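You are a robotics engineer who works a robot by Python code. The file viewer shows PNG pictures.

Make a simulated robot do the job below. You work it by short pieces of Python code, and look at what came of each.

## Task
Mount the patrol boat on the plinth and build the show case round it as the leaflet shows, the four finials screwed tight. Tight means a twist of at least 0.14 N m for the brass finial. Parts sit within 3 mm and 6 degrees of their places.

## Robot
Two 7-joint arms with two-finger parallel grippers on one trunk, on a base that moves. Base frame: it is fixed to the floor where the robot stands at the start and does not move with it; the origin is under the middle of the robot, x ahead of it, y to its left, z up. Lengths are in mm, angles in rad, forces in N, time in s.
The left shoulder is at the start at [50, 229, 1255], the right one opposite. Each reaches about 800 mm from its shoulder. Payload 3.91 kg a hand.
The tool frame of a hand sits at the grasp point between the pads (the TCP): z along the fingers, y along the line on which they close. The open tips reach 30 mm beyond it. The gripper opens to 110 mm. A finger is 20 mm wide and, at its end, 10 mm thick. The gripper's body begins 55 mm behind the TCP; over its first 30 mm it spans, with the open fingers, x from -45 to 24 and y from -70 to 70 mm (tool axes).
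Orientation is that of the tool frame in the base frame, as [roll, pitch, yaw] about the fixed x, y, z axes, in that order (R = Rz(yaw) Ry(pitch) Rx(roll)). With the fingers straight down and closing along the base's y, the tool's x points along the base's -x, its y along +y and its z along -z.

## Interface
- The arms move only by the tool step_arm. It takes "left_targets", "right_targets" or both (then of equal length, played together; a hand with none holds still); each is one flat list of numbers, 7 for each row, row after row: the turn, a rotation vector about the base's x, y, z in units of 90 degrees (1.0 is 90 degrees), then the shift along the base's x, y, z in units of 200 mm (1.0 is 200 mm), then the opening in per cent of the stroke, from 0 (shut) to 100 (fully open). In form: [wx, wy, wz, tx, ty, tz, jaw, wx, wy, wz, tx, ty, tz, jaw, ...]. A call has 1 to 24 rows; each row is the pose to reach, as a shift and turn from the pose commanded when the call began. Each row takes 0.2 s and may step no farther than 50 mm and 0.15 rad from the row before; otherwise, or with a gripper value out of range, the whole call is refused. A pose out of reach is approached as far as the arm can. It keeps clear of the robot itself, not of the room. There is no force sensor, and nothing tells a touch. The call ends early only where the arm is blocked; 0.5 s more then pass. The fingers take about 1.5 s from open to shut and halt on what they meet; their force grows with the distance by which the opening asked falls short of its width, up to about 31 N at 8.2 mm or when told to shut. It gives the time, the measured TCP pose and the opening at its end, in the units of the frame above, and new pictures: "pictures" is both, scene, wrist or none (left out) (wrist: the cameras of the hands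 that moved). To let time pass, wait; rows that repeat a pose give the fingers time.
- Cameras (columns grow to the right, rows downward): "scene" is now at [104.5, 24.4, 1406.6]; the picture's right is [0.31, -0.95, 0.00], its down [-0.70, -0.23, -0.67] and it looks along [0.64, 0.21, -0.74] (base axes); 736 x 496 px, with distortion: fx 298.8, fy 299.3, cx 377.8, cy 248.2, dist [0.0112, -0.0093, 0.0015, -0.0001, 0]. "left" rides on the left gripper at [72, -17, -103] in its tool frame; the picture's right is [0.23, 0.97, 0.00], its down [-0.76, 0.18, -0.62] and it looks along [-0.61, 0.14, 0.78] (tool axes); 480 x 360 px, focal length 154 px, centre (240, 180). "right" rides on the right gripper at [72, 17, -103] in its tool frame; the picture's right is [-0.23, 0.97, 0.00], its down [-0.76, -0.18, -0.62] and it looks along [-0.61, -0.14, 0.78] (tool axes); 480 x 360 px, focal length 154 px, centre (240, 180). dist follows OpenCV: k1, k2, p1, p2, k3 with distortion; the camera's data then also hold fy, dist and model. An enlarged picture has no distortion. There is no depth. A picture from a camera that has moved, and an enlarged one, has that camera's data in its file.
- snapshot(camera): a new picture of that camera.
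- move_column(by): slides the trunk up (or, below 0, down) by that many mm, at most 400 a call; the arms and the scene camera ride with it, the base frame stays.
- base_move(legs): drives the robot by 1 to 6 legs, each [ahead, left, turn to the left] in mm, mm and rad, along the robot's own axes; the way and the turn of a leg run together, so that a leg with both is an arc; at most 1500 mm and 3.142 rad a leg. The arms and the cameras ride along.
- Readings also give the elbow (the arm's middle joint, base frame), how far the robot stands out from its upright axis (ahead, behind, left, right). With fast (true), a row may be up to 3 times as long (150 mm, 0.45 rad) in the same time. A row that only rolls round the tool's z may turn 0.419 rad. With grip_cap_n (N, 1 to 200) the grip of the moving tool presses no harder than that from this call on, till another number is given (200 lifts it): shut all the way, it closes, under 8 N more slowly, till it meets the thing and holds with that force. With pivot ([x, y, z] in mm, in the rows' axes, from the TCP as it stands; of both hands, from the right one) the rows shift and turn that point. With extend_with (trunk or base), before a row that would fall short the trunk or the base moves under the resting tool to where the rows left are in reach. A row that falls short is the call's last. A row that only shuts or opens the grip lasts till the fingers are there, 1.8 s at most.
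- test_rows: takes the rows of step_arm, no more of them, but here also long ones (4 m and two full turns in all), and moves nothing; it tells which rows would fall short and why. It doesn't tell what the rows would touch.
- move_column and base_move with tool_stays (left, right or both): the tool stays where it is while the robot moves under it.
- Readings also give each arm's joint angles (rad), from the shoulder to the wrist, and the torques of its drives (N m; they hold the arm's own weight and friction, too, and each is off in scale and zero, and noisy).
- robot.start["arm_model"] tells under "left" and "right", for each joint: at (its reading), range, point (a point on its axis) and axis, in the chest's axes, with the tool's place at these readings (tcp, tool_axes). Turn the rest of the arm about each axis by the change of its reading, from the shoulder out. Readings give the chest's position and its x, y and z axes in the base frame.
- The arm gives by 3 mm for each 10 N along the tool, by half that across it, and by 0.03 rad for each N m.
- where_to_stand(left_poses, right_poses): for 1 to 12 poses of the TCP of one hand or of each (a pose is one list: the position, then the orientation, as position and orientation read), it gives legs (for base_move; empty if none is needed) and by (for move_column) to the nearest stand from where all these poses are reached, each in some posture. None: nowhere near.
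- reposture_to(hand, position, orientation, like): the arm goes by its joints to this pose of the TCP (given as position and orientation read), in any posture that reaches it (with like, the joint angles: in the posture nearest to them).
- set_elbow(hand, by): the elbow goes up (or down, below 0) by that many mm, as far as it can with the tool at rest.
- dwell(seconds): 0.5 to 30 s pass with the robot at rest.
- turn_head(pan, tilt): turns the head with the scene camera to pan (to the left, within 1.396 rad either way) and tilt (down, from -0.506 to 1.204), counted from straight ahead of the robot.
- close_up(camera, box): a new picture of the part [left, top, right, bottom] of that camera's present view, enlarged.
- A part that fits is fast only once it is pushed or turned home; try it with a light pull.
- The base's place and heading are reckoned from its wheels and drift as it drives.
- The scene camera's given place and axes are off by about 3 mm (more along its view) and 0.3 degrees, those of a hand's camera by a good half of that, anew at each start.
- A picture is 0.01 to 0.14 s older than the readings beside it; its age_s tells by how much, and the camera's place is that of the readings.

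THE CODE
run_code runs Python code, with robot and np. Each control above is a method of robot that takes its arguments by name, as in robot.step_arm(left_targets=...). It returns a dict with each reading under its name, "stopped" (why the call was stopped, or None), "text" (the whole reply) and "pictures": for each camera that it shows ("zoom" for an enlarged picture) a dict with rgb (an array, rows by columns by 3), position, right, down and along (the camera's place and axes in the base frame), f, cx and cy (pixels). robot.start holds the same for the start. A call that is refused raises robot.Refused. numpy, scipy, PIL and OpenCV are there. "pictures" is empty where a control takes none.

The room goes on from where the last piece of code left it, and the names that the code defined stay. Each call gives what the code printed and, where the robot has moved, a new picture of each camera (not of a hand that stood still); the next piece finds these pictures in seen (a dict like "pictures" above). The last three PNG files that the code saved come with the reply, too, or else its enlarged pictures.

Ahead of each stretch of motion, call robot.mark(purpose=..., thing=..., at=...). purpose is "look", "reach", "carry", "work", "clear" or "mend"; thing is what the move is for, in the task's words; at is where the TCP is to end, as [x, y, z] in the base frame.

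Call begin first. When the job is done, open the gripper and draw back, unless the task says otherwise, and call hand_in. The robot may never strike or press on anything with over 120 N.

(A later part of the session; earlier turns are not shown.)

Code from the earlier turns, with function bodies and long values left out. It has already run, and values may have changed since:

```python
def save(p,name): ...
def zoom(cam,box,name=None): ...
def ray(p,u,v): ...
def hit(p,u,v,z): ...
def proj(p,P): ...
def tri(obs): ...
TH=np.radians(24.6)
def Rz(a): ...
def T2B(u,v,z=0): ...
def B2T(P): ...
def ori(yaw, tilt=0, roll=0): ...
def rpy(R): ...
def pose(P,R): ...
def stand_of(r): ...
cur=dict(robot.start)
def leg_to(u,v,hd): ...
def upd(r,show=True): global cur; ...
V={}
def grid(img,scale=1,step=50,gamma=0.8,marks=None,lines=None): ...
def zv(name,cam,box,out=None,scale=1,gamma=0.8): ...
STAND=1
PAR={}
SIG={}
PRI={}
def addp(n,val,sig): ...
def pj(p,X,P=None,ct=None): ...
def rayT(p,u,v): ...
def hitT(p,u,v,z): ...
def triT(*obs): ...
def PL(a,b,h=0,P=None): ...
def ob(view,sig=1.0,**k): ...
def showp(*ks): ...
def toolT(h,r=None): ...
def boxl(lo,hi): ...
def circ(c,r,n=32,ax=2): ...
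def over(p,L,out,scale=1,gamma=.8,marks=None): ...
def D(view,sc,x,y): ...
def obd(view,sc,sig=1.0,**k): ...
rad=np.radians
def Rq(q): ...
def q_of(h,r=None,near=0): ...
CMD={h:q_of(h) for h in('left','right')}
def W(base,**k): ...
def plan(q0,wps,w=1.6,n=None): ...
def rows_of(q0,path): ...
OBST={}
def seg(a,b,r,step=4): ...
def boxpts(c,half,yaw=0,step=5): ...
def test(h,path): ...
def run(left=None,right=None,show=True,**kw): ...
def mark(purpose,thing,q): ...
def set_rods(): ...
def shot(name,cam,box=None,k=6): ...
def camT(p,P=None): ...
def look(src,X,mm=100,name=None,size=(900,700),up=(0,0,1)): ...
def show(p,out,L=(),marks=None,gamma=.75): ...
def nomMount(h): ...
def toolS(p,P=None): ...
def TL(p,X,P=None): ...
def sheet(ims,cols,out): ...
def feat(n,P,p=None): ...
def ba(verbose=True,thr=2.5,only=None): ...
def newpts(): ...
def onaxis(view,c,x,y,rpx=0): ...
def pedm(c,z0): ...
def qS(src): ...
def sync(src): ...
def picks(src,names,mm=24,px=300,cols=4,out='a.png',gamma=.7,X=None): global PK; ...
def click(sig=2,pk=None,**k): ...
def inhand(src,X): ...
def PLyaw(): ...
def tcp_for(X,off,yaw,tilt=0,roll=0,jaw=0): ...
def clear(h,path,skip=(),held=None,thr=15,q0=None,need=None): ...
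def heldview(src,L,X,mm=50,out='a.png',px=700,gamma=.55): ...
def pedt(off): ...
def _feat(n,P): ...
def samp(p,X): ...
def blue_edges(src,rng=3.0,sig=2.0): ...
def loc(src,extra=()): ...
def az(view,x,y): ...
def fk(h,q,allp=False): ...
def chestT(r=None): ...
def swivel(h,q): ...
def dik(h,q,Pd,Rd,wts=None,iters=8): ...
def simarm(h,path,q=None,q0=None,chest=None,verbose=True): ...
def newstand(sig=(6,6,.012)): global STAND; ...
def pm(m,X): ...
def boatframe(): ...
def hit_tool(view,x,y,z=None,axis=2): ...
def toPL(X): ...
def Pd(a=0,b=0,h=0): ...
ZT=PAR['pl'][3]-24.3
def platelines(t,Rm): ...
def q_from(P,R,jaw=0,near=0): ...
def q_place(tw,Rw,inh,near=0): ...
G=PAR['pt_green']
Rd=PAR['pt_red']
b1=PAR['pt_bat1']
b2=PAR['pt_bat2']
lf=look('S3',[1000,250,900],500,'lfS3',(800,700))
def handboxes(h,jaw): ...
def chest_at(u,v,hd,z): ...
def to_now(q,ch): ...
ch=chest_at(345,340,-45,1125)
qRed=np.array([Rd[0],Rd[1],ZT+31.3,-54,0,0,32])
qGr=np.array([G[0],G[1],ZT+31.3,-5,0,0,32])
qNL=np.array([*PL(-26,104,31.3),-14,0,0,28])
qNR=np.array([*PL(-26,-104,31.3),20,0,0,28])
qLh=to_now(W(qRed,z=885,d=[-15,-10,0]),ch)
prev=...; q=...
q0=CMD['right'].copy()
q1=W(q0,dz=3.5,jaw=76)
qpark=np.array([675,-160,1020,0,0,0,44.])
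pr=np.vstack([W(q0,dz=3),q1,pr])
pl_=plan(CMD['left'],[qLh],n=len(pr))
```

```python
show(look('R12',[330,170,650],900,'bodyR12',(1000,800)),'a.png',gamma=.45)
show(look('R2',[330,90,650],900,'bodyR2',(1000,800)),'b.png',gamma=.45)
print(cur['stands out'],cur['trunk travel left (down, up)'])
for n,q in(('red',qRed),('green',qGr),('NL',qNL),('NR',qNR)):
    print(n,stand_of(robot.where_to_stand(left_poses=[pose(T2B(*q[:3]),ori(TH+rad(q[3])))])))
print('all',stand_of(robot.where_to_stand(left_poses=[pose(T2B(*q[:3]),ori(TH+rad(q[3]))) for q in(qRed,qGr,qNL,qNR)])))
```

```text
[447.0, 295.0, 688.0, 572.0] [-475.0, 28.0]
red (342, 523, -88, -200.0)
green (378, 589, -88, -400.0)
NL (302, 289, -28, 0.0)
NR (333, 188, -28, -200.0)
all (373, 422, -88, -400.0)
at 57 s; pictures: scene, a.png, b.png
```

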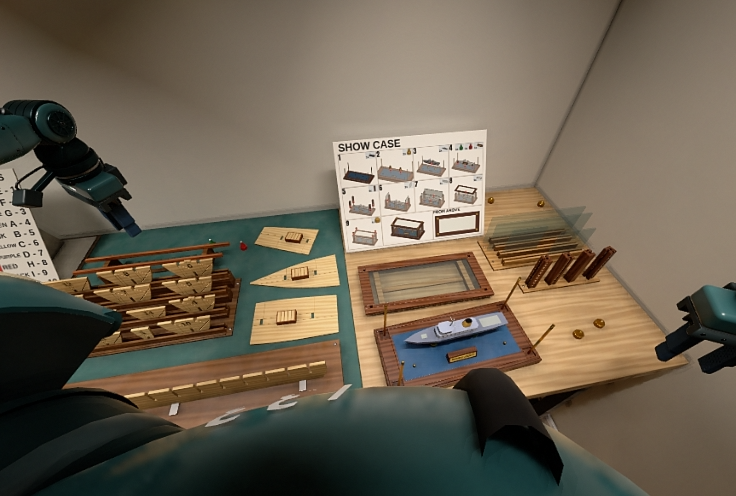

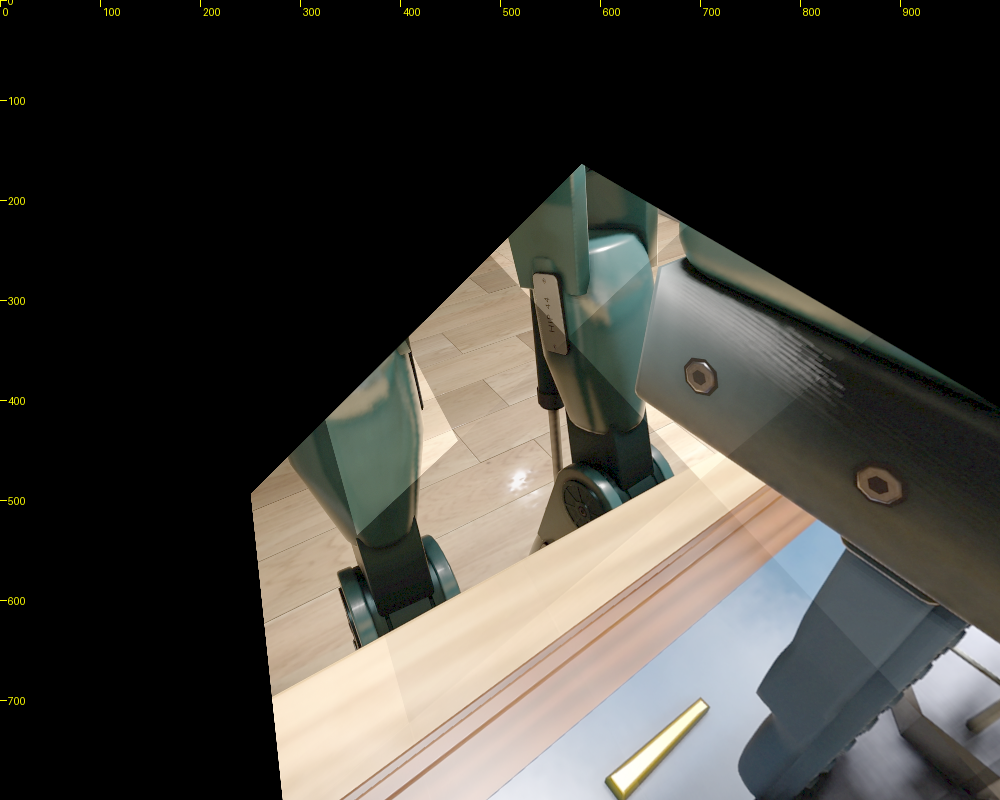

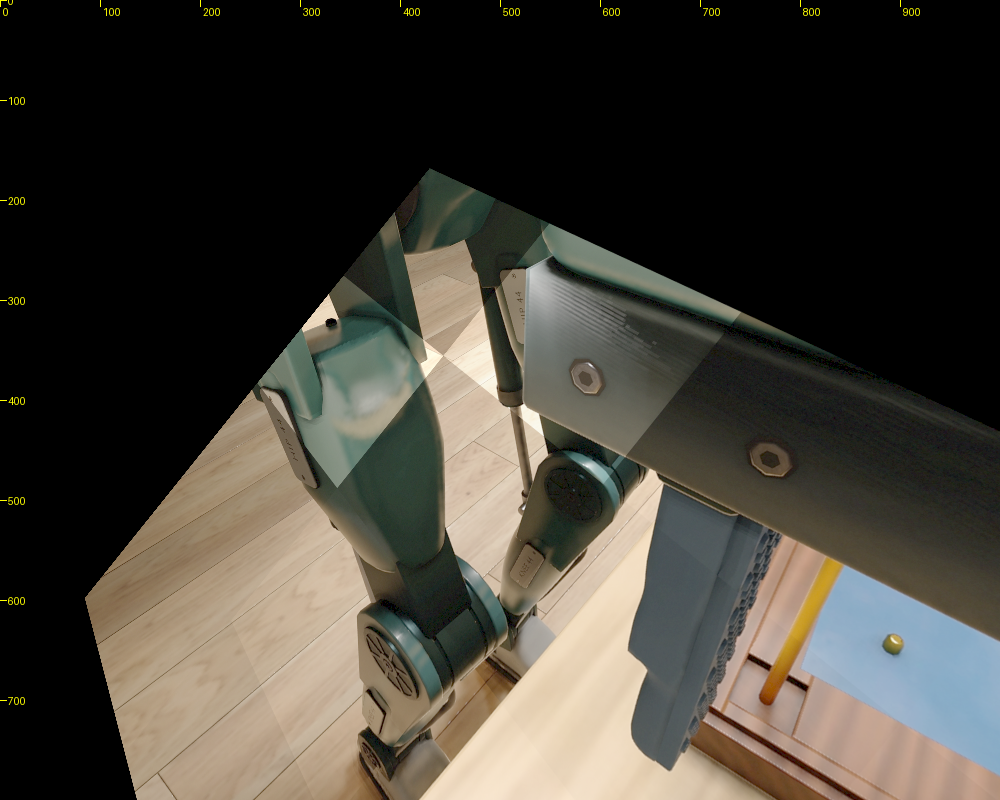

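```python
def probe(u,v,hd,z,fw=600):
    P=[T2B(*(np.array([u,v,z])+Rz(rad(hd))@[fw,s*229,0])) for s in(1,-1)]
    return stand_of(robot.where_to_stand(left_poses=[pose(P[0],ori(TH+rad(hd)))],right_poses=[pose(P[1],ori(TH+rad(hd)))]))
for hd in(-28,0):
  for z in(1150,950):
    print(hd,z,[probe(u,300,hd,z,620) for u in(330,360,390,420,450)])
```

```text
-28 1150 [(262, 56, -28, 0.0), None, None, None, None]
-28 950 [(328, 20, -28, -200.0), (363, 86, -13, -200.0), (328, 20, -28, -200.0), None, None]
0 1150 [(337, 356, 2, 0.0), None, None, None, None]
0 950 [(404, 320, 2, -200.0), (404, 320, 2, -200.0), (404, 320, 2, -200.0), None, None]
at 57 s; pictures: scene
```

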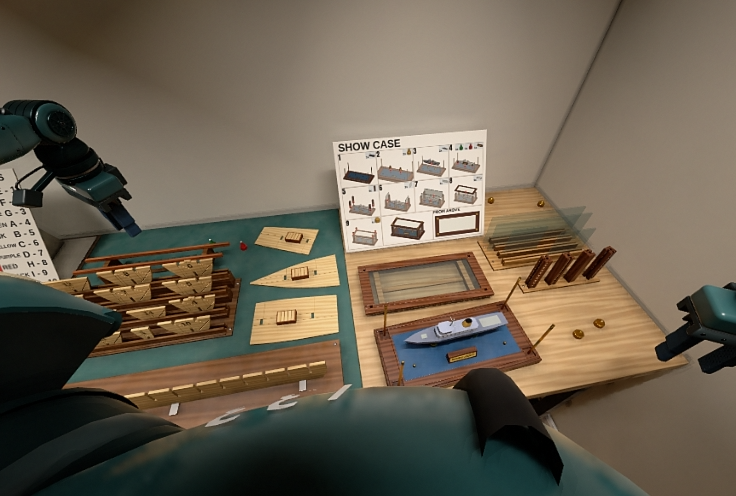

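```python
mark('reach','green buoy',CMD['left'])
r=upd(robot.move_column(by=-200,tool_stays='left'))
if not r['stopped']:
    r=upd(robot.base_move(legs=[leg_to(323,347,rad(-55))],tool_stays='left'))
newstand((8,8,.015)); print(CMD,cur['stands out'])
```

```text
t 62.5 stopped None
left T [ 916.62  670.04 1017.8 ] rpy [-3.137, -0.001, 2.928] w 32.4 q [1.958, 1.449, -1.499, 1.194, 1.442, -2.012, -0.431] elbT [ 647.24  710.56 1080.8 ]
right T [ 498.26 -194.25  821.9 ] rpy [3.141, 0.002, 3.075] w 44.1 q [0.66, 1.086, -0.609, 1.986, 1.258, -1.815, 0.672] elbT [ 208.07 -228.01  945.6 ]
base T [302.   289.45] -28.21 chest z 1058.5
t 64.1 stopped None
left T [ 917.05  670.51 1017.8 ] rpy [-3.137, 0.001, 2.928] w 32.4 q [2.065, 1.489, -1.592, 1.216, 1.44, -2.025, -0.426] elbT [ 649.04  707.53 1075.9 ]
right T [ 485.62 -196.16  822.9 ] rpy [-3.14, 0.004, 3.047] w 44.1 q [0.66, 1.084, -0.606, 1.988, 1.26, -1.819, 0.672] elbT [ 194.6  -221.63  942.2 ]
base T [306.86 292.62] -29.87 chest z 1058.0
{'left': array([ 916.45,  670.55, 1017.8 ,  -36.77,    0.06,   -0.26,   32.  ]), 'right': array([ 486.03, -196.62,  822.9 ,  -29.95,    0.23,   -0.09,   44.  ])} [447.0, 295.0, 695.0, 571.0]
at 64 s; pictures: scene, right
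```

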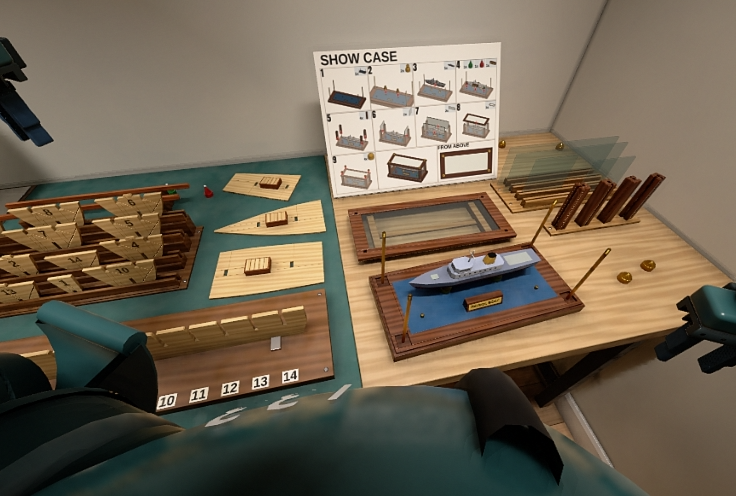

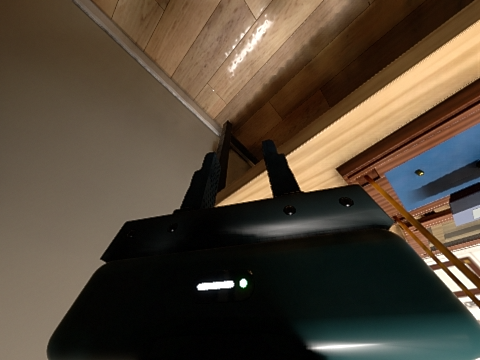

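```python
print(r['text'][:200])
q0=CMD['left'].copy(); q1=np.array([1005,632,925,-12,0,0,32.])
path=plan(q0,[q1]); clear('left',path,need=10); simarm('left',path)
mark('reach','green buoy',qGr)
run(left=path)
r=upd(robot.base_move(legs=[leg_to(323,347,rad(-55))],tool_stays='left')); print(r['text'][:150])
newstand((8,8,.015)); print(CMD,cur['stands out'])
```

```text
time_s: 64.1
left_position: [554.7, 991.4, 1017.8]
left_orientation: [-3.137, 0.001, 2.928]
left_width: 32.4
left_joint angles: [2.065, 1.489, -1.592, 1.216, 1.44, -2.025, -0.426]
left_joint torques: 
clearance left 5 rows {}
sim left end q [ 1.81  1.23 -1.72  0.85  1.58 -1.68 -0.07] swivel 88 elbow end [ 706.7   653.06 1083.31] min v 653.0 min z 1080.0 miss 0.0
left t 65.5 at [1004.5   633.22  923.9   -12.01    0.11    0.03   32.4 ] err [-0.5   1.22 -1.1  -0.01  0.11  0.03] 
   q [1.775, 1.237, -1.665, 0.86, 1.555, -1.686, -0.073] tq [9.63, -2.09, 4.66, 0.84, -0.12, 0.03, -0.11] elbow [ 709.29  653.44 1079.6 ] chest z 1058.0
t 70.0 stopped None
left T [1005.32  633.4   924.1 ] rpy [-3.14, 0.002, -2.926] w 32.4 q [1.892, 1.967, -1.497, 1.29, 1.342, -1.885, 0.026] elbT [ 722.32  683.33 1023.3 ]
right T [ 277.48 -172.24  823.  ] rpy [-3.139, 0.003, 2.607] w 44.1 q [0.661, 1.084, -0.606, 1.988, 1.262, -1.822, 0.672] elbT [  3.37 -70.94 943.5 ]
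base T [318.62 341.35] -55.14 chest z 1054.5
time_s: 70.0
left_position: [650.4, 994.4, 924.1]
left_orientation: [-3.14, 0.002, -2.926]
left_width: 32.4
left_joint angles: [1.892, 1.967, -1.497, 
{'left': array([1004.75,  633.54,  924.1 ,  -12.18,    0.11,   -0.09,   32.  ]), 'right': array([ 277.87, -172.95,  823.  ,  -55.16,    0.17,   -0.15,   44.  ])} [447.0, 295.0, 784.0, 571.0]
at 70 s; pictures: scene, right, left
```

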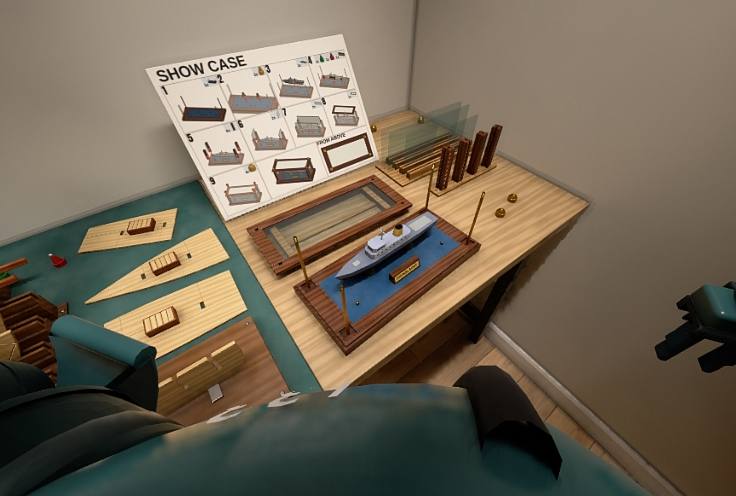

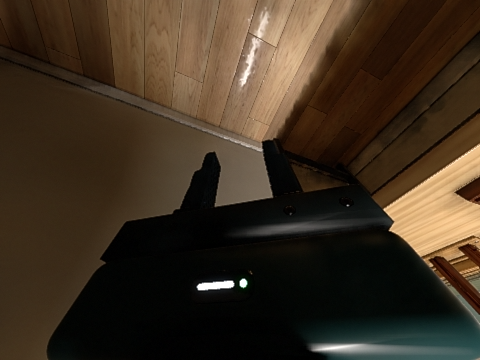

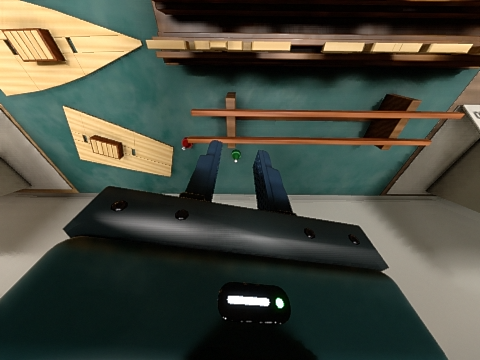

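```python
shot('S4','scene',[0,90,600,370]); shot('L3','left',[0,0,400,180])
print(STAND)
picks('S4',['rodNL','rodFL','rodNR','rodFR','pinNL','pinNR','red','deck','fin1','fin2','blueNL','rackc'],px=240,mm=40,out='b.png'); pkS=PK
picks('L3',['green','red','bat1','bat2','deck','blk','rib6','rackc'],px=240,mm=40)
```

```text
S4 shot 38.5 s 1792.8000000000002 2358.0 1638.0
L3 shot 11.8 s 921.1 1440.0 1080.0
5
at 70 s; pictures: b.png, a.png
```

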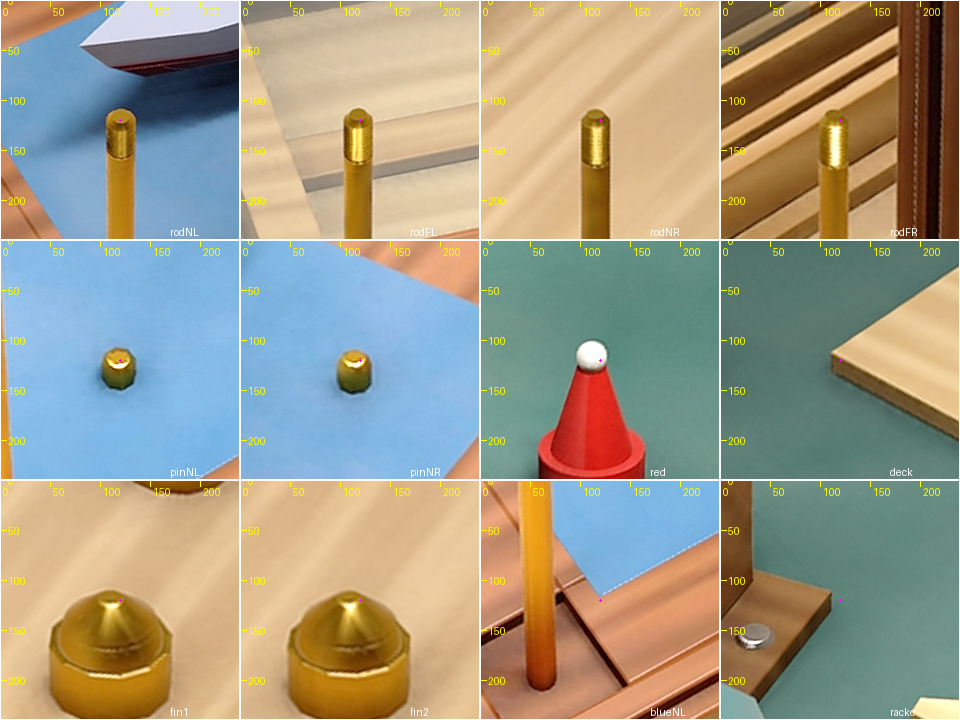

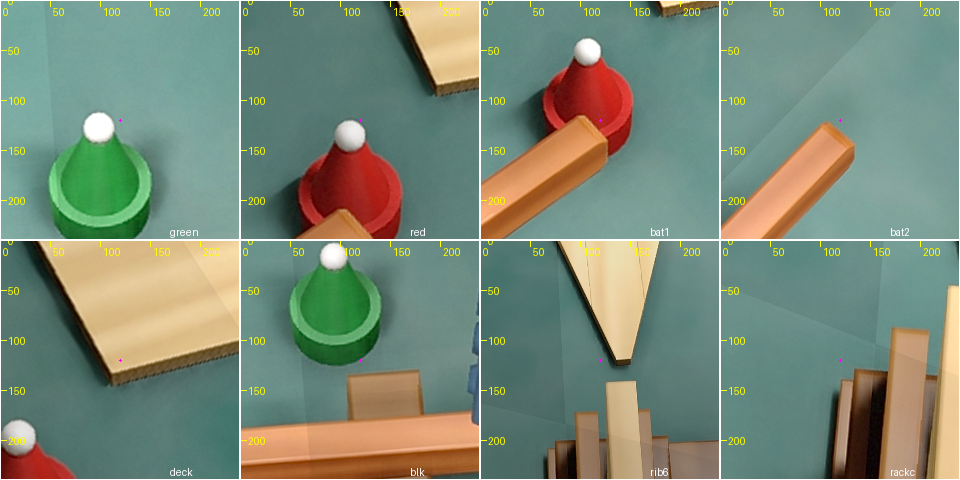

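```python
click(2,pkS,rodNL=(121,114),rodFL=(358,112),rodNR=(595,114),rodFR=(834,114),pinNL=(118,355),pinNR=(354,357),red=(592,355),deck=(831,353),fin1=(111,597),fin2=(350,596),blueNL=(601,597))
click(2,green=(99,127),red=(349,136),deck=(111,372),blk=(347,373))
blue_edges('S4',3,1.5); ba(); showp('st5','m_left','m_scene','pt_green','pt_red','pl','dR')
sync('L3'); G=PAR['pt_green'];Rd=PAR['pt_red']; ZT=PAR['pl'][3]-24.3
qGr=np.array([G[0],G[1],ZT+31.5,-10,0,0,32])
path=plan(CMD['left'],[W(qGr,z=885,u=1068),(W(qGr,dz=55),35),(W(qGr,dz=22),25)]); clear('left',path,need=8); simarm('left',np.vstack([path,qGr]))
run(left=path)
shot('L4','left',[80,0,400,240])
picks('L4',['green','red','deck','blk','tippn','tipmn'],px=240,mm=24,cols=3) if addp('w_left_%s'%cur['time_s'],[32],.3) is None else 0
```

```text
S4 blue edges {'N': 40, 'F': 6, 'L': 16, 'R': 14}
res zs cornNL [-0.51  8.05]
res s1a blueNL [-2.76  0.38]
st5 [-0.6808 -1.082  -0.0031] +- [0.962 0.847 0.002]
m_left [ 1.825  -1.6292  3.7761 -0.0016  0.0004 -0.0011] +- [0.337 0.367 0.525 0.002 0.002 0.001]
m_scene [-0.3357 -0.9623  0.5698  0.0023  0.0012 -0.0074] +- [0.709 0.776 0.761 0.001 0.001 0.001]
pt_green [1079.1054  624.9971  786.4398] +- [1.268 1.028 1.066]
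pt_red [1055.635   537.364   786.2302] +- [1.094 0.847 0.911]
pl [663.26    37.9186   0.0679 783.1775] +- [0.347 0.312 0.001 0.501]
dR [ 55.9399 145.8205 120.8841] +- [0.128 0.17  0.251]
sync left seen [1006.49  630.77  923.36  -12.72   -0.01   -0.17   32.  ] minus cmd [ 1.74 -2.77 -0.74 -0.54 -0.13 -0.08]
clearance left 6 rows {}
sim left end q [ 1.83  1.68 -2.1   0.79  1.74 -1.36 -0.11] swivel 104 elbow end [ 784.4   624.46 1040.19] min v 624.0 min z 1026.0 miss 0.0
left t 71.5 at [1078.94  624.06  812.3   -10.08    0.11    0.21   32.4 ] err [-0.16 -0.94 -0.08 -0.08  0.11  0.21] 
   q [1.71, 1.693, -1.902, 0.812, 1.689, -1.419, -0.099] tq [1.81, -2.07, 4.63, -0.05, -0.12, -0.04, -0.15] elbow [ 779.31  630.52 1045.1 ] chest z 1054.0
L4 shot 10.4 s 921.1 1440.0 1080.0
at 72 s; pictures: scene, left, a.png
```

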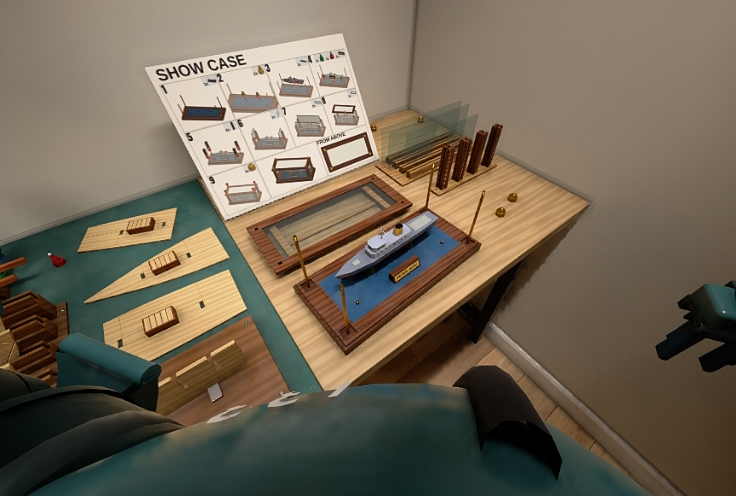

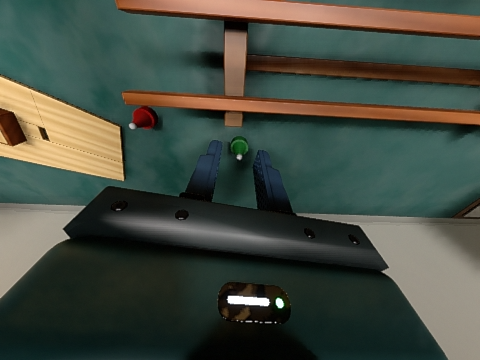

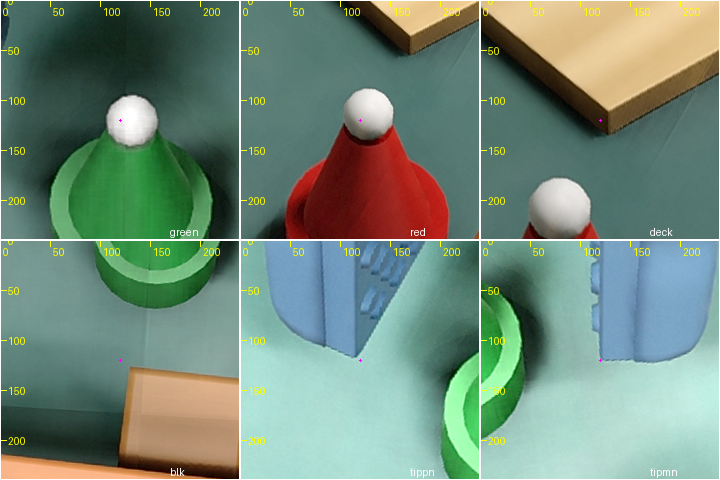

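```python
click(2,green=(132,120),red=(369,114),deck=(609,110),blk=(130,367),tippn=(357,358),tipmn=(601,361))
ba(False); showp('m_left','pt_green','pt_red'); sync('L4'); G=PAR['pt_green'];Rd=PAR['pt_red']
print('ring',onaxis('L4_green',G,131,208,81))
qGr=np.array([G[0],G[1],G[2]-27.4+31.6,-10,0,0,32]); print(qGr)
run(left=np.vstack([plan(CMD['left'],[(qGr,10)]),W(qGr,jaw=0)]))
shot('L5','left',[80,60,320,180]); addp('w_left_%s'%cur['time_s'],[cur['left_width']],.5)
picks('L5',['green','red','deck','blk','tippn','tipmn'],px=240,mm=24,cols=3)
```

```text
m_left [ 1.7622 -1.6023  3.7499 -0.0014  0.0005 -0.0012] +- [0.295 0.351 0.512 0.002 0.002 0.001]
pt_green [1078.7139  624.5711  786.8869] +- [1.123 0.935 0.97 ]
pt_red [1055.2173  537.1578  786.5214] +- [0.963 0.788 0.796]
sync left seen [1079.63  623.51  811.21  -10.23    0.07    0.16   32.  ] minus cmd [ 0.53 -1.48 -1.17 -0.23  0.07  0.16]
ring (np.float64(767.66), np.float64(9.01), 0.08)
[1078.71  624.57  791.09  -10.      0.      0.     32.  ]
left t 73.4 at [1077.27  627.36  793.4    -9.37   -0.17   -0.32   16.5 ] err [-1.44  2.79  2.31  0.63 -0.17 -0.32] 
   q [1.681, 1.679, -1.979, 0.789, 1.782, -1.353, -0.113] tq [1.9, -1.39, 4.16, -0.41, -0.07, -0.04, -0.16] elbow [ 782.68  623.47 1044.2 ] chest z 1054.0
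L5 shot 4.4 s 921.1 1440.0 1080.0
at 73 s; pictures: scene, left, a.png
```

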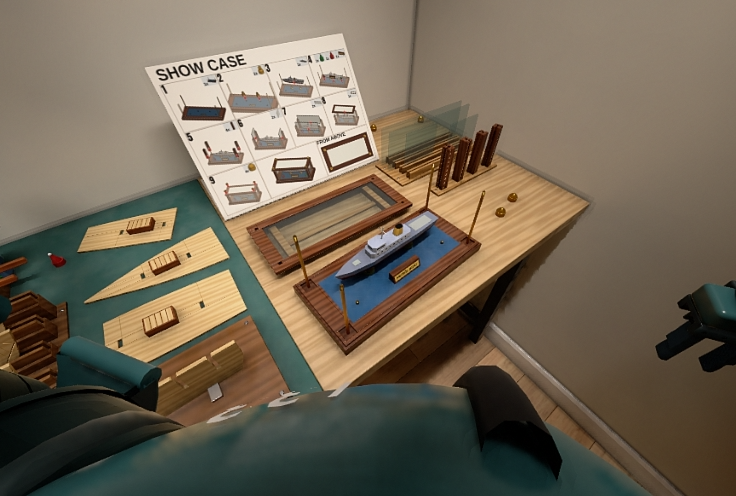

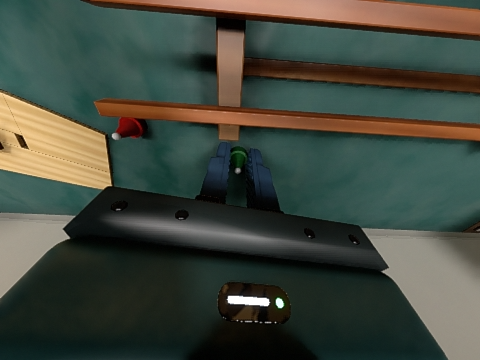

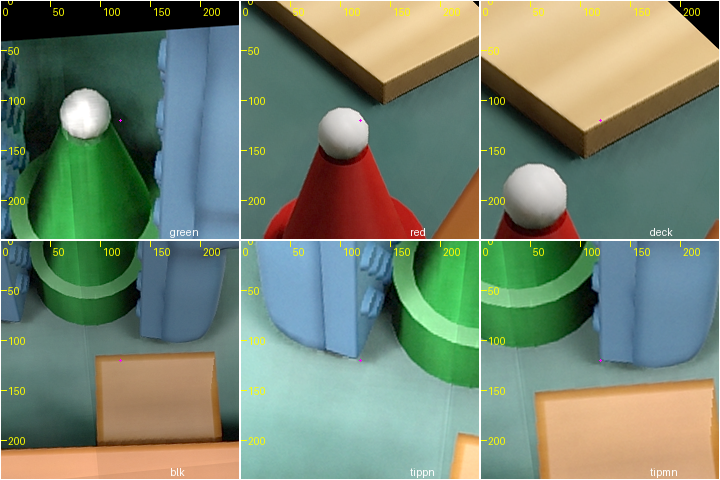

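```python
click(2,red=(343,133),deck=(584,131),blk=(96,355),tippn=(357,357),tipmn=(601,362))
loc('L5',['w_left_%s'%cur['time_s']]); print(qS('L5'),qS('L5')-CMD['left'])
X=hitT('L5_green',85,113,G[2]); offG=inhand('L5',X+[0,0,-27.4]); print(X,offG)
def buoy_t(off,R=np.eye(3)): return [circ(np.array(off)-[0,0,h],r) for h,r in((0,9),(8.3,9))]+[circ(np.array(off)-[0,0,27.4],2.4)]
heldview('L5',buoy_t(offG),[0,0,20],40,'a.png',500,.8)
```

```text
shot corr [ 0.43 -2.11 -0.12] [-1.24  0.01 -0.78] sd [0.27 0.26 0.36]
[1077.82  626.01  792.05   -9.72   -0.17   -0.42    0.  ] [-0.9   1.44  0.96  0.28 -0.17 -0.42  0.  ]
[1078.97  625.79  786.89] [-1.28  0.21 32.56]
at 73 s; pictures: a.png
```

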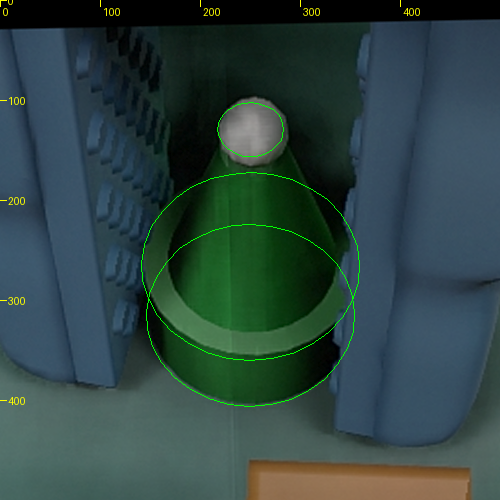

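```python
set_rods(); CMD['left'][:6]+=(qS('L5')-CMD['left'])[:6]*.5
qp=tcp_for(PL(PAR['dY'][0],-PAR['dY'][1],0),offG,20); q0=CMD['left'].copy(); print(qp)
path=plan(q0,[(W(q0,dz=30),25),W(q0,z=905,u=1060,v=590),W(q0,z=925,u=930,v=400,yaw=0),W(qp,z=925,d=[25,35,0]),W(qp,z=880),W(qp,dz=35),(W(qp,dz=11),18)])
clear('left',path,skip=['plinth'],held=([-11,-9,0],[9,9,33]),need=5); q,E=simarm('left',path); print(E[::3]); test('left',path[:24])
```

```text
[643.15 -68.24 815.86  20.     0.     0.     0.  ]
clearance left 26 rows {('hull', 'held'): (8.0, 23.75), ('hull', 'f1'): (11.6, 23.75), ('hull', 'f2'): (8.8, 23.75), ('rodNR', 'body'): (10.8, 24.25), ('hull', 'f2b'): (8.1, 26.0), ('hull', 'f1b'): (11.9, 26.0), ('rodNR', 'body2'): (11.1, 26.0)}
sim left end q [ 1.57  0.22 -1.7   1.27  1.61 -1.45  2.36] swivel 96 elbow end [ 751.89  209.95 1052.12] min v 210.0 min z 1040.0 miss 0.0
[[ 783.15  623.2  1044.59]
 [ 766.64  642.98 1045.32]
 [ 751.16  658.55 1039.78]
 [ 770.4   638.76 1045.29]
 [ 814.23  573.7  1063.11]
 [ 844.47  466.01 1083.34]
 [ 830.97  343.75 1096.82]
 [ 774.23  237.9  1094.63]
 [ 752.13  210.17 1054.78]]
test: every row is in reach
at 73 s; pictures: scene
```

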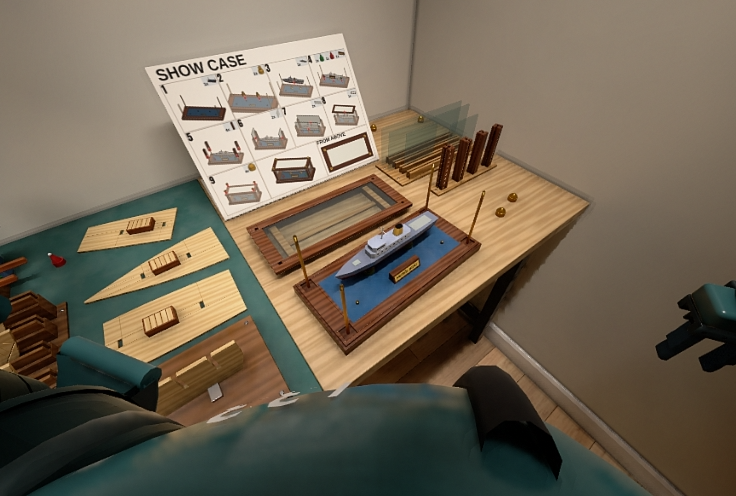

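```python
path=plan(q0,[(W(q0,dz=30),25),W(q0,z=905,u=1060,v=590),W(q0,z=925,u=930,v=400,yaw=0),W(qp,z=925,d=[25,35,0]),W(qp,z=880),(W(qp,dz=40),30)]); print(len(path))
mark('carry','green buoy',qp)
run(left=path)
shot('L6','left'); blue_edges('L6',5); loc('L6'); print(qS('L6')-CMD['left'])
heldview('L6',buoy_t(offG),[0,0,20],40,'b.png',400,.8)
picks('L6',['pinNR','pinNL','blueNR','rodNR'],px=240,mm=24)
```

```text
24
left t 78.6 at [642.68 -67.62 857.1   20.31   0.06   0.26  16.5 ] err [-0.47  0.62  1.24  0.31  0.06  0.26] 
   q [1.628, 0.22, -1.691, 1.272, 1.66, -1.487, 2.361] tq [15.19, 0.99, 5.79, 0.37, -0.07, 0.0, -0.11] elbow [ 753.3   212.17 1072.  ] chest z 1055.0
L6 shot 23.5 s 921.1 1440.0 1080.0
L6 blue edges {'N': 40, 'F': 5, 'L': 10, 'R': 15}
shot corr [ 1.1  -2.04 -0.31] [-2.72  0.59 -0.99] sd [0.32 0.25 0.39]
[ 0.51 -0.73  0.67  0.07 -0.08  0.08  0.  ]
at 79 s; pictures: scene, left, b.png, a.png
```

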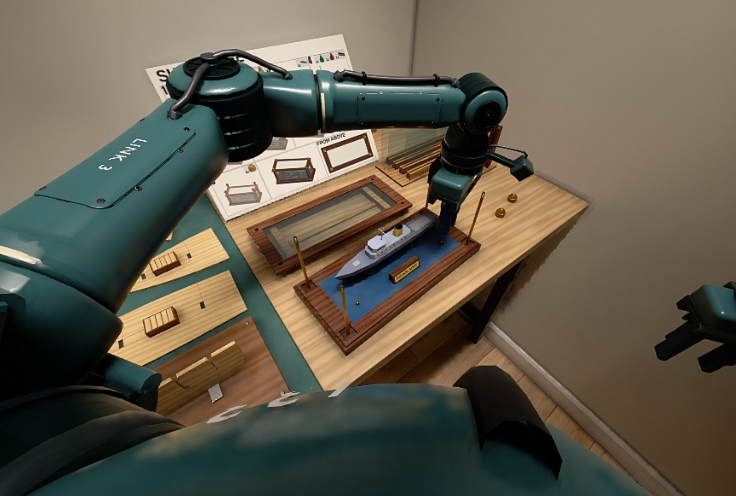

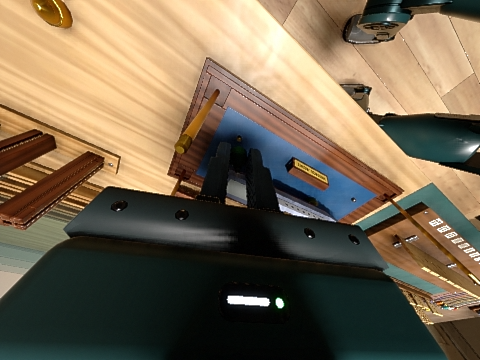

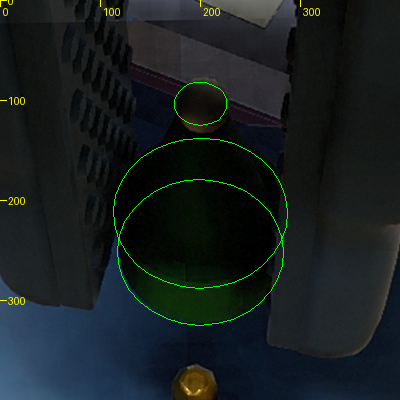

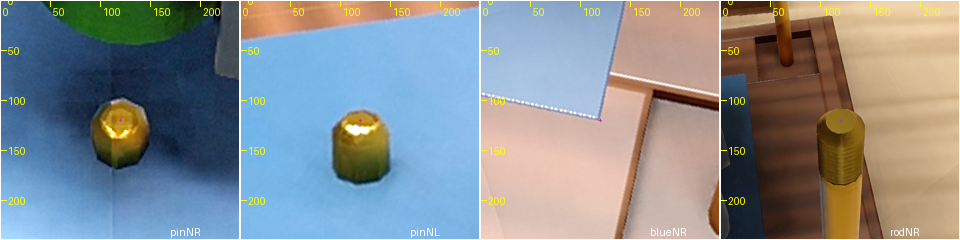

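```python
click(2,pinNR=(119,119),pinNL=(360,119),blueNR=(599,118),rodNR=(840,121)); ba(False); showp('m_left')
X=hitT('L5_green',85,113,PAR['pt_green'][2]); offG=inhand('L5',X+[0,0,-27.4]); print(offG)
tgt=PL(PAR['dY'][0],-PAR['dY'][1],0); qp=tcp_for(tgt,offG,20); sync('L6')
run(left=plan(CMD['left'],[(W(qp,dz=9.5),14)]))
shot('L7','left',[80,0,400,240]); blue_edges('L7'); loc('L7'); sync('L7')
mark('work','green buoy onto its peg',qp)
run(left=[W(qp,dz=7),W(qp,dz=5),W(qp,dz=2.5),W(qp,dz=0),W(qp,dz=-2)])
shot('L8','left',[80,0,400,240]); blue_edges('L8'); loc('L8'); print('foot',TL('L8',offG)-tgt)
heldview('L8',buoy_t(offG),[0,0,20],40,'b.png',400,.5)
```

```text
m_left [ 1.6112 -1.4653  3.6223 -0.0004  0.0011 -0.0009] +- [0.235 0.307 0.487 0.002 0.001 0.001]
[-1.1   0.09 32.26]
sync left seen [643.66 -68.9  856.43  20.08  -0.05   0.11   0.  ] minus cmd [ 0.51 -0.66  0.58  0.08 -0.05  0.11]
left t 79.8 at [644.02 -67.43 825.5   20.32   0.06   0.26  16.5 ] err [0.88 0.59 0.2  0.32 0.06 0.26] 
   q [1.576, 0.22, -1.71, 1.272, 1.618, -1.442, 2.365] tq [15.06, 0.79, 5.81, 0.54, -0.1, 0.06, -0.15] elbow [ 750.33  213.86 1057.7 ] chest z 1055.0
L7 shot 11.4 s 921.1 1440.0 1080.0
L7 blue edges {'N': 40, 'L': 10, 'R': 10}
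shot corr [ 0.06  0.66 -0.83] [-1.39 -0.75  1.17] sd [0.31 0.21 0.42]
sync left seen [643.17 -67.54 825.74  20.03  -0.04   0.04   0.  ] minus cmd [ 0.04  0.47  0.44  0.03 -0.04  0.04]
left t 81.1 at [641.04 -68.15 817.    20.21   0.11  -0.21  16.5 ] err [-2.09 -0.13  3.2   0.21  0.11 -0.21] 
   q [1.578, 0.215, -1.74, 1.274, 1.621, -1.408, 2.37] tq [11.94, 1.11, 4.11, 0.46, -0.17, -0.15, -0.09] elbow [ 751.95  210.92 1050.5 ] chest z 1053.9
L8 shot 11.7 s 921.1 1440.0 1080.0
L8 blue edges {'N': 40, 'R': 11}
shot corr [0.26 0.53 0.17] [ 0.48 -0.46  1.71] sd [0.32 0.31 0.67]
foot [-0.32 -0.2   0.  ]
at 81 s; pictures: scene, left, b.png
```

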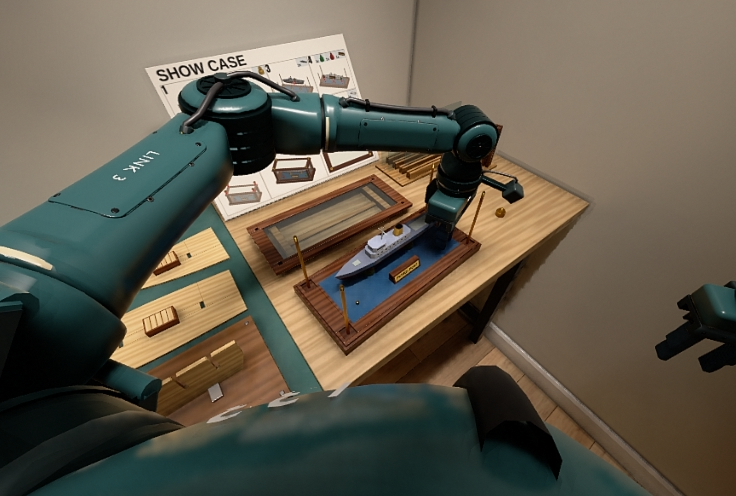

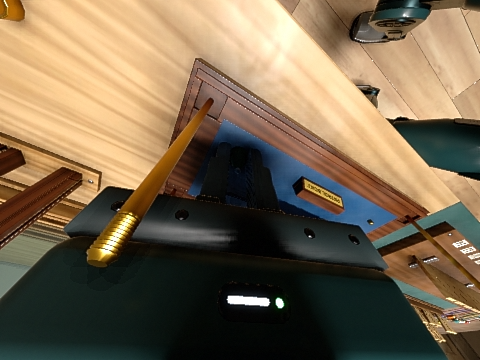

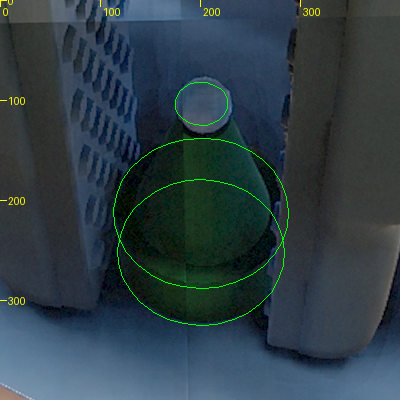

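```python
Rd=PAR['pt_red']; qRed=np.array([Rd[0],Rd[1],Rd[2]-27.4+31.3,-54,0,0,30])
q0=W(qp,dz=-3.2); q1=W(qp,jaw=27)
path=plan(q1,[(W(q1,dz=35),25),W(q1,z=890),W(q1,z=925,d=[30,45,0]),W(qRed,z=915,u=960,v=420,yaw=-35),W(qRed,z=880),(W(qRed,dz=20),30)])
clear('left',path,skip=['plinth'],need=4,q0=q1); q,E=simarm('left',path); print(len(path))
mark('clear','green buoy',W(q1,z=925))
run(left=[q0,W(qp,dz=-.5),q1],show=False)
mark('reach','red buoy',qRed)
run(left=path)
OBST['green']=seg(PL(-26,-104,3),PL(-26,-104,22),8)
shot('L9','left',[0,0,400,240])
picks('L9',['red','deck','blk','bat1'],px=240,mm=24)
```

```text
clearance left 24 rows {('rodNR', 'body'): (10.9, 0.25), ('rodNR', 'body2'): (8.9, 0.25), ('hull', 'f2'): (8.1, 2.25), ('hull', 'f2b'): (8.0, 1.5)}
sim left end q [ 1.73  1.74 -1.87  1.17  1.6  -1.43 -0.54] swivel 96 elbow end [ 773.67  634.41 1042.94] min v 209.0 min z 1041.0 miss 0.0
24
left t 87.3 at [1053.28  537.4   810.9   -53.89    0.11   -0.21   30.1 ] err [-1.75  0.43  0.22  0.11  0.11 -0.21] 
   q [1.602, 1.733, -1.766, 1.175, 1.634, -1.417, -0.543] tq [2.83, 0.19, 5.73, 0.48, -0.11, -0.06, -0.1] elbow [ 774.83  638.29 1043.8 ] chest z 1050.0
L9 shot 14.2 s 921.1 1440.0 1080.0
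at 87 s; pictures: scene, left, a.png
```

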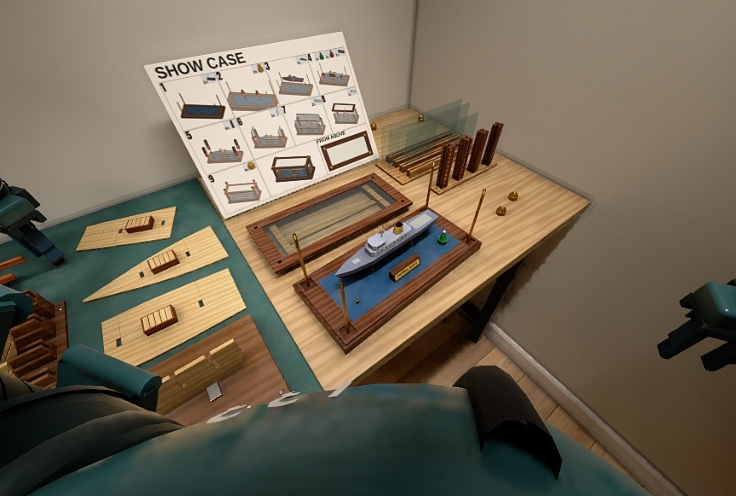

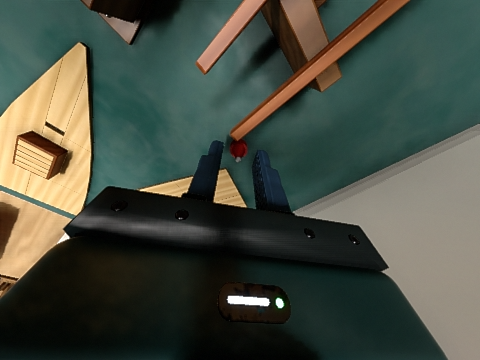

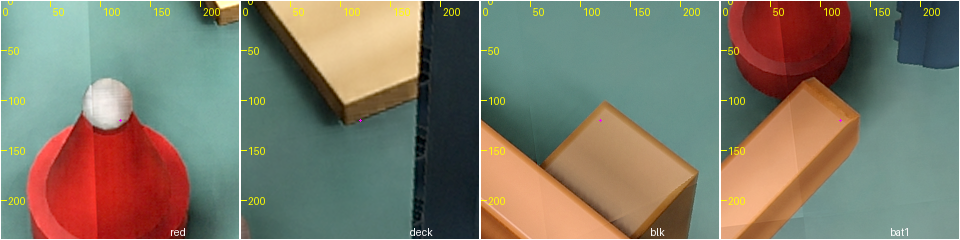

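```python
click(2,red=(108,104),deck=(344,103),blk=(606,100)); ba(False); sync('L9'); Rd=PAR['pt_red']; print(Rd,PAR['pt_green'])
qRed=np.array([Rd[0],Rd[1],Rd[2]-27.4+31.2,-54,0,0,30])
run(left=np.vstack([plan(CMD['left'],[(qRed,10)]),W(qRed,jaw=0)]))
shot('L10','left',[80,0,400,240]); addp('w_left_%s'%cur['time_s'],[cur['left_width']],.5)
picks('L10',['red','deck','blk','tipmn'],px=240,mm=24)
```

```text
sync left seen [1054.41  538.15  810.22  -54.07    0.02   -0.28   30.  ] minus cmd [-0.62  1.19 -0.46 -0.07  0.02 -0.28]
[1055.38  537.23  786.83] [1078.72  624.56  787.32]
left t 89.0 at [1054.46  537.24  791.7   -53.86    0.06    0.32   16.4 ] err [-0.91  0.01  1.07  0.14  0.06  0.32] 
   q [1.574, 1.716, -1.813, 1.164, 1.663, -1.347, -0.541] tq [2.88, 0.18, 5.43, -0.03, -0.06, -0.03, -0.16] elbow [ 774.17  632.76 1046.7 ] chest z 1050.0
L10 shot 11.6 s 921.1 1440.0 1080.0
at 89 s; pictures: scene, left, a.png
```

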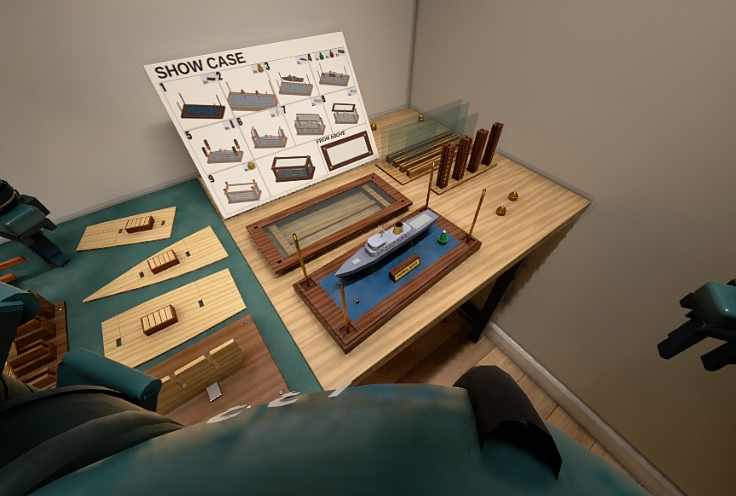

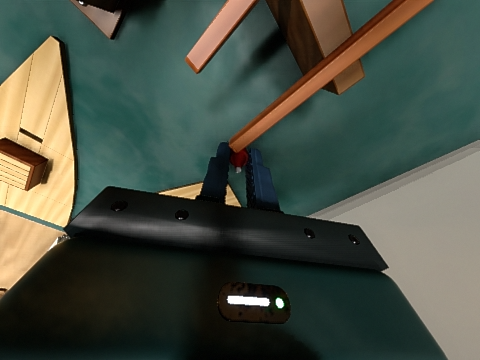

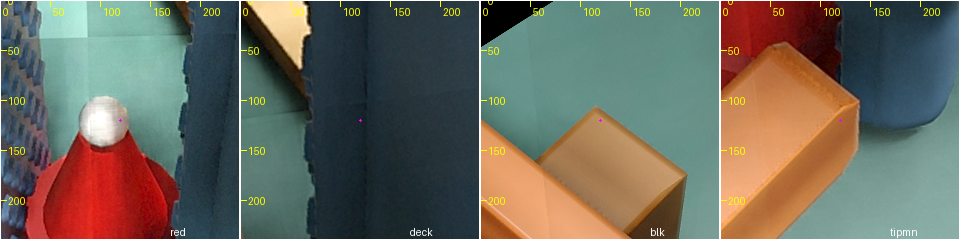

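```python
click(2,blk=(594,106))
p=V['L9']; X=hitT('L9',83*6,42*6,ZT+3); addp('pt_tip2',X,30); X=hitT('L9',204*6,73*6,813); addp('pt_b2c',X,30)
del PAR['pt_tip2'],PRI['pt_tip2'],SIG['pt_tip2']; addp('pt_dk2',hitT('L9',83*6,42*6,ZT+3),30)
picks('L9',['dk2','b2c'],px=240,mm=24,out='a.png'); pk9=PK
picks('L10',['dk2','b2c'],px=240,mm=24,out='b.png'); pk10=PK
picks('L3',['dk2','b2c'],px=240,mm=24,out='c.png'); pk3=PK
```

```text
at 89 s; pictures: a.png, b.png, c.png
```

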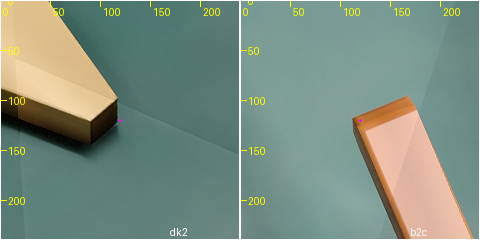

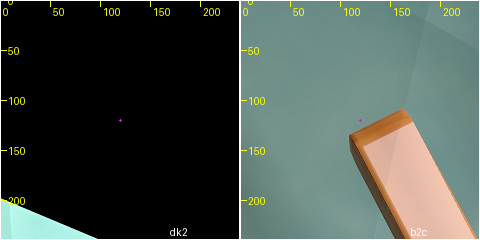

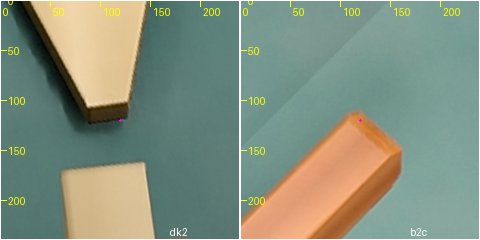

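```python
click(2,pk9,dk2=(91,121),b2c=(366,130)); click(2,pk10,b2c=(363,147)); click(2,pk3,dk2=(88,105),b2c=(350,121))
shot('L10b','left',[0,0,160,120]); ba(False)
picks('L10b',['dk2'],px=240,mm=24,out='a.png')
```

```text
L10b shot 4.3 s 921.1 1440.0 1080.0
at 89 s; pictures: a.png
```

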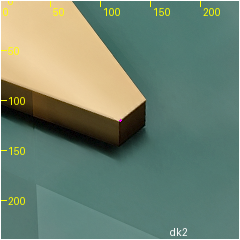

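```python
click(2,dk2=(119,120)); loc('L10'); print(qS('L10')-CMD['left'])
X=hitT('L10_red',104,121,PAR['pt_red'][2]); offR=inhand('L10',X+[0,0,-27.4]); print(X,offR)
CMD['left'][:6]+=(qS('L10')-CMD['left'])[:6]*.5
tgt=PL(PAR['dY'][0],PAR['dY'][1],0); qp=tcp_for(tgt,offR,-16); q0=CMD['left'].copy()
path=plan(q0,[(W(q0,dz=30),25),W(q0,z=880,u=1045,v=515),W(q0,z=948,u=820,v=270,yaw=-35),W(qp,z=948,d=[15,8,0]),W(qp,z=885),(W(qp,dz=35),35),(W(qp,dz=10),16)])
clear('left',path,skip=['plinth'],held=([-11,-9,0],[9,9,33]),need=4); q,E=simarm('left',path); print(len(path)); test('left',path[:24])
```

```text
shot corr [-0.2  -1.28  0.08] [-0.86  0.24 -0.89] sd [0.21 0.22 0.23]
[ 0.28 -0.36  0.72 -0.12 -0.09  0.27  0.  ]
[1055.66  537.09  786.68] [ 0.12 -0.03 32.07]
clearance left 21 rows {('batten', 'f2b'): (14.5, 0.25), ('rodFL', 'f2'): (10.6, 14.25), ('rodFL', 'held'): (7.6, 14.25), ('rodFL', 'f1'): (10.6, 14.5), ('hull', 'held'): (7.4, 18.5), ('hull', 'f1'): (8.2, 18.5), ('hull', 'f2'): (11.4, 18.5), ('rodNL', 'body'): (14.2, 21.0), ('hull', 'f1b'): (5.9, 19.75), ('hull', 'f2b'): (10.8, 21.0), ('rodNL', 'body2'): (13.4, 21.0)}
sim left end q [ 1.55  0.78 -1.67  2.21  1.49 -1.49  2.12] swivel 92 elbow end [ 838.02  355.65 1042.06] min v 356.0 min z 1042.0 miss 0.0
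21
test: every row is in reach
at 89 s; pictures: scene
```

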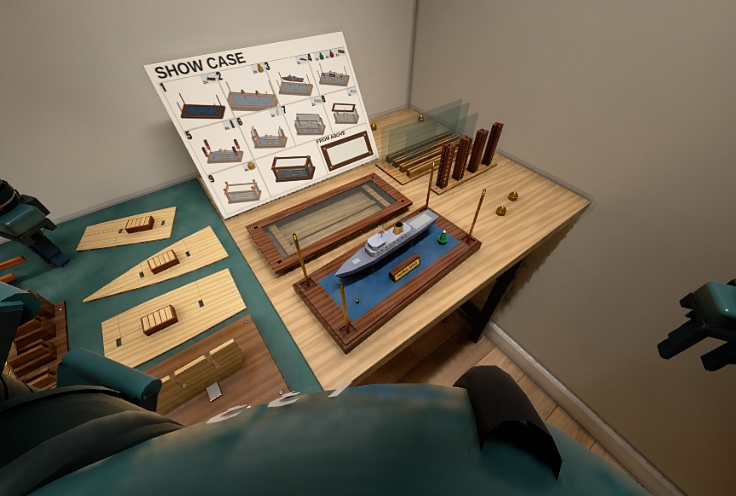

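```python
path=plan(q0,[(W(q0,dz=30),25),W(q0,z=880,u=1045,v=515),W(q0,z=900,u=760,v=290,yaw=-35),W(qp,z=895,u=655,v=215),W(qp,z=885),(W(qp,dz=35),35),(W(qp,dz=10),16)])
clear('left',path,skip=['plinth'],held=([-11,-9,0],[9,9,33]),need=4); q,E=simarm('left',path); print(len(path))
mark('carry','red buoy',qp)
run(left=path)
shot('L11','left',[0,0,480,240]); blue_edges('L11'); loc('L11'); print(qS('L11')-CMD['left'])
heldview('L11',buoy_t(offR),[0,0,20],40,'b.png',400,.5)
picks('L11',['blueNL','blueNR'],px=240,mm=24)
```

```text
clearance left 20 rows {('batten', 'f2b'): (14.5, 0.25), ('hull', 'held'): (7.3, 17.5), ('hull', 'f1'): (7.7, 17.5), ('hull', 'f2'): (11.0, 17.5), ('rodNL', 'body'): (14.2, 20.0), ('hull', 'f1b'): (5.9, 18.75), ('hull', 'f2b'): (10.8, 20.0), ('rodNL', 'body2'): (13.4, 20.0)}
sim left end q [ 1.55  0.78 -1.67  2.21  1.49 -1.49  2.12] swivel 92 elbow end [ 838.02  355.59 1042.57] min v 356.0 min z 1043.0 miss 0.0
20
left t 93.4 at [629.18 140.79 826.8  -15.75   0.23  -0.03  16.4 ] err [-1.01  0.9   1.24  0.25  0.23 -0.03] 
   q [1.532, 0.773, -1.669, 2.211, 1.471, -1.487, 2.133] tq [9.89, 0.86, 5.28, 0.9, -0.05, 0.06, -0.19] elbow [ 838.74  360.13 1044.4 ] chest z 1054.3
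L11 shot 18.1 s 921.1 1440.0 1080.0
L11 blue edges {'N': 40, 'L': 6, 'R': 11}
shot corr [-0.1   0.13  0.6 ] [-0.58 -0.62 -0.22] sd [0.23 0.34 0.37]
[-0.31  0.39  1.49  0.13  0.09 -0.2   0.  ]
at 93 s; pictures: scene, left, b.png, a.png
```

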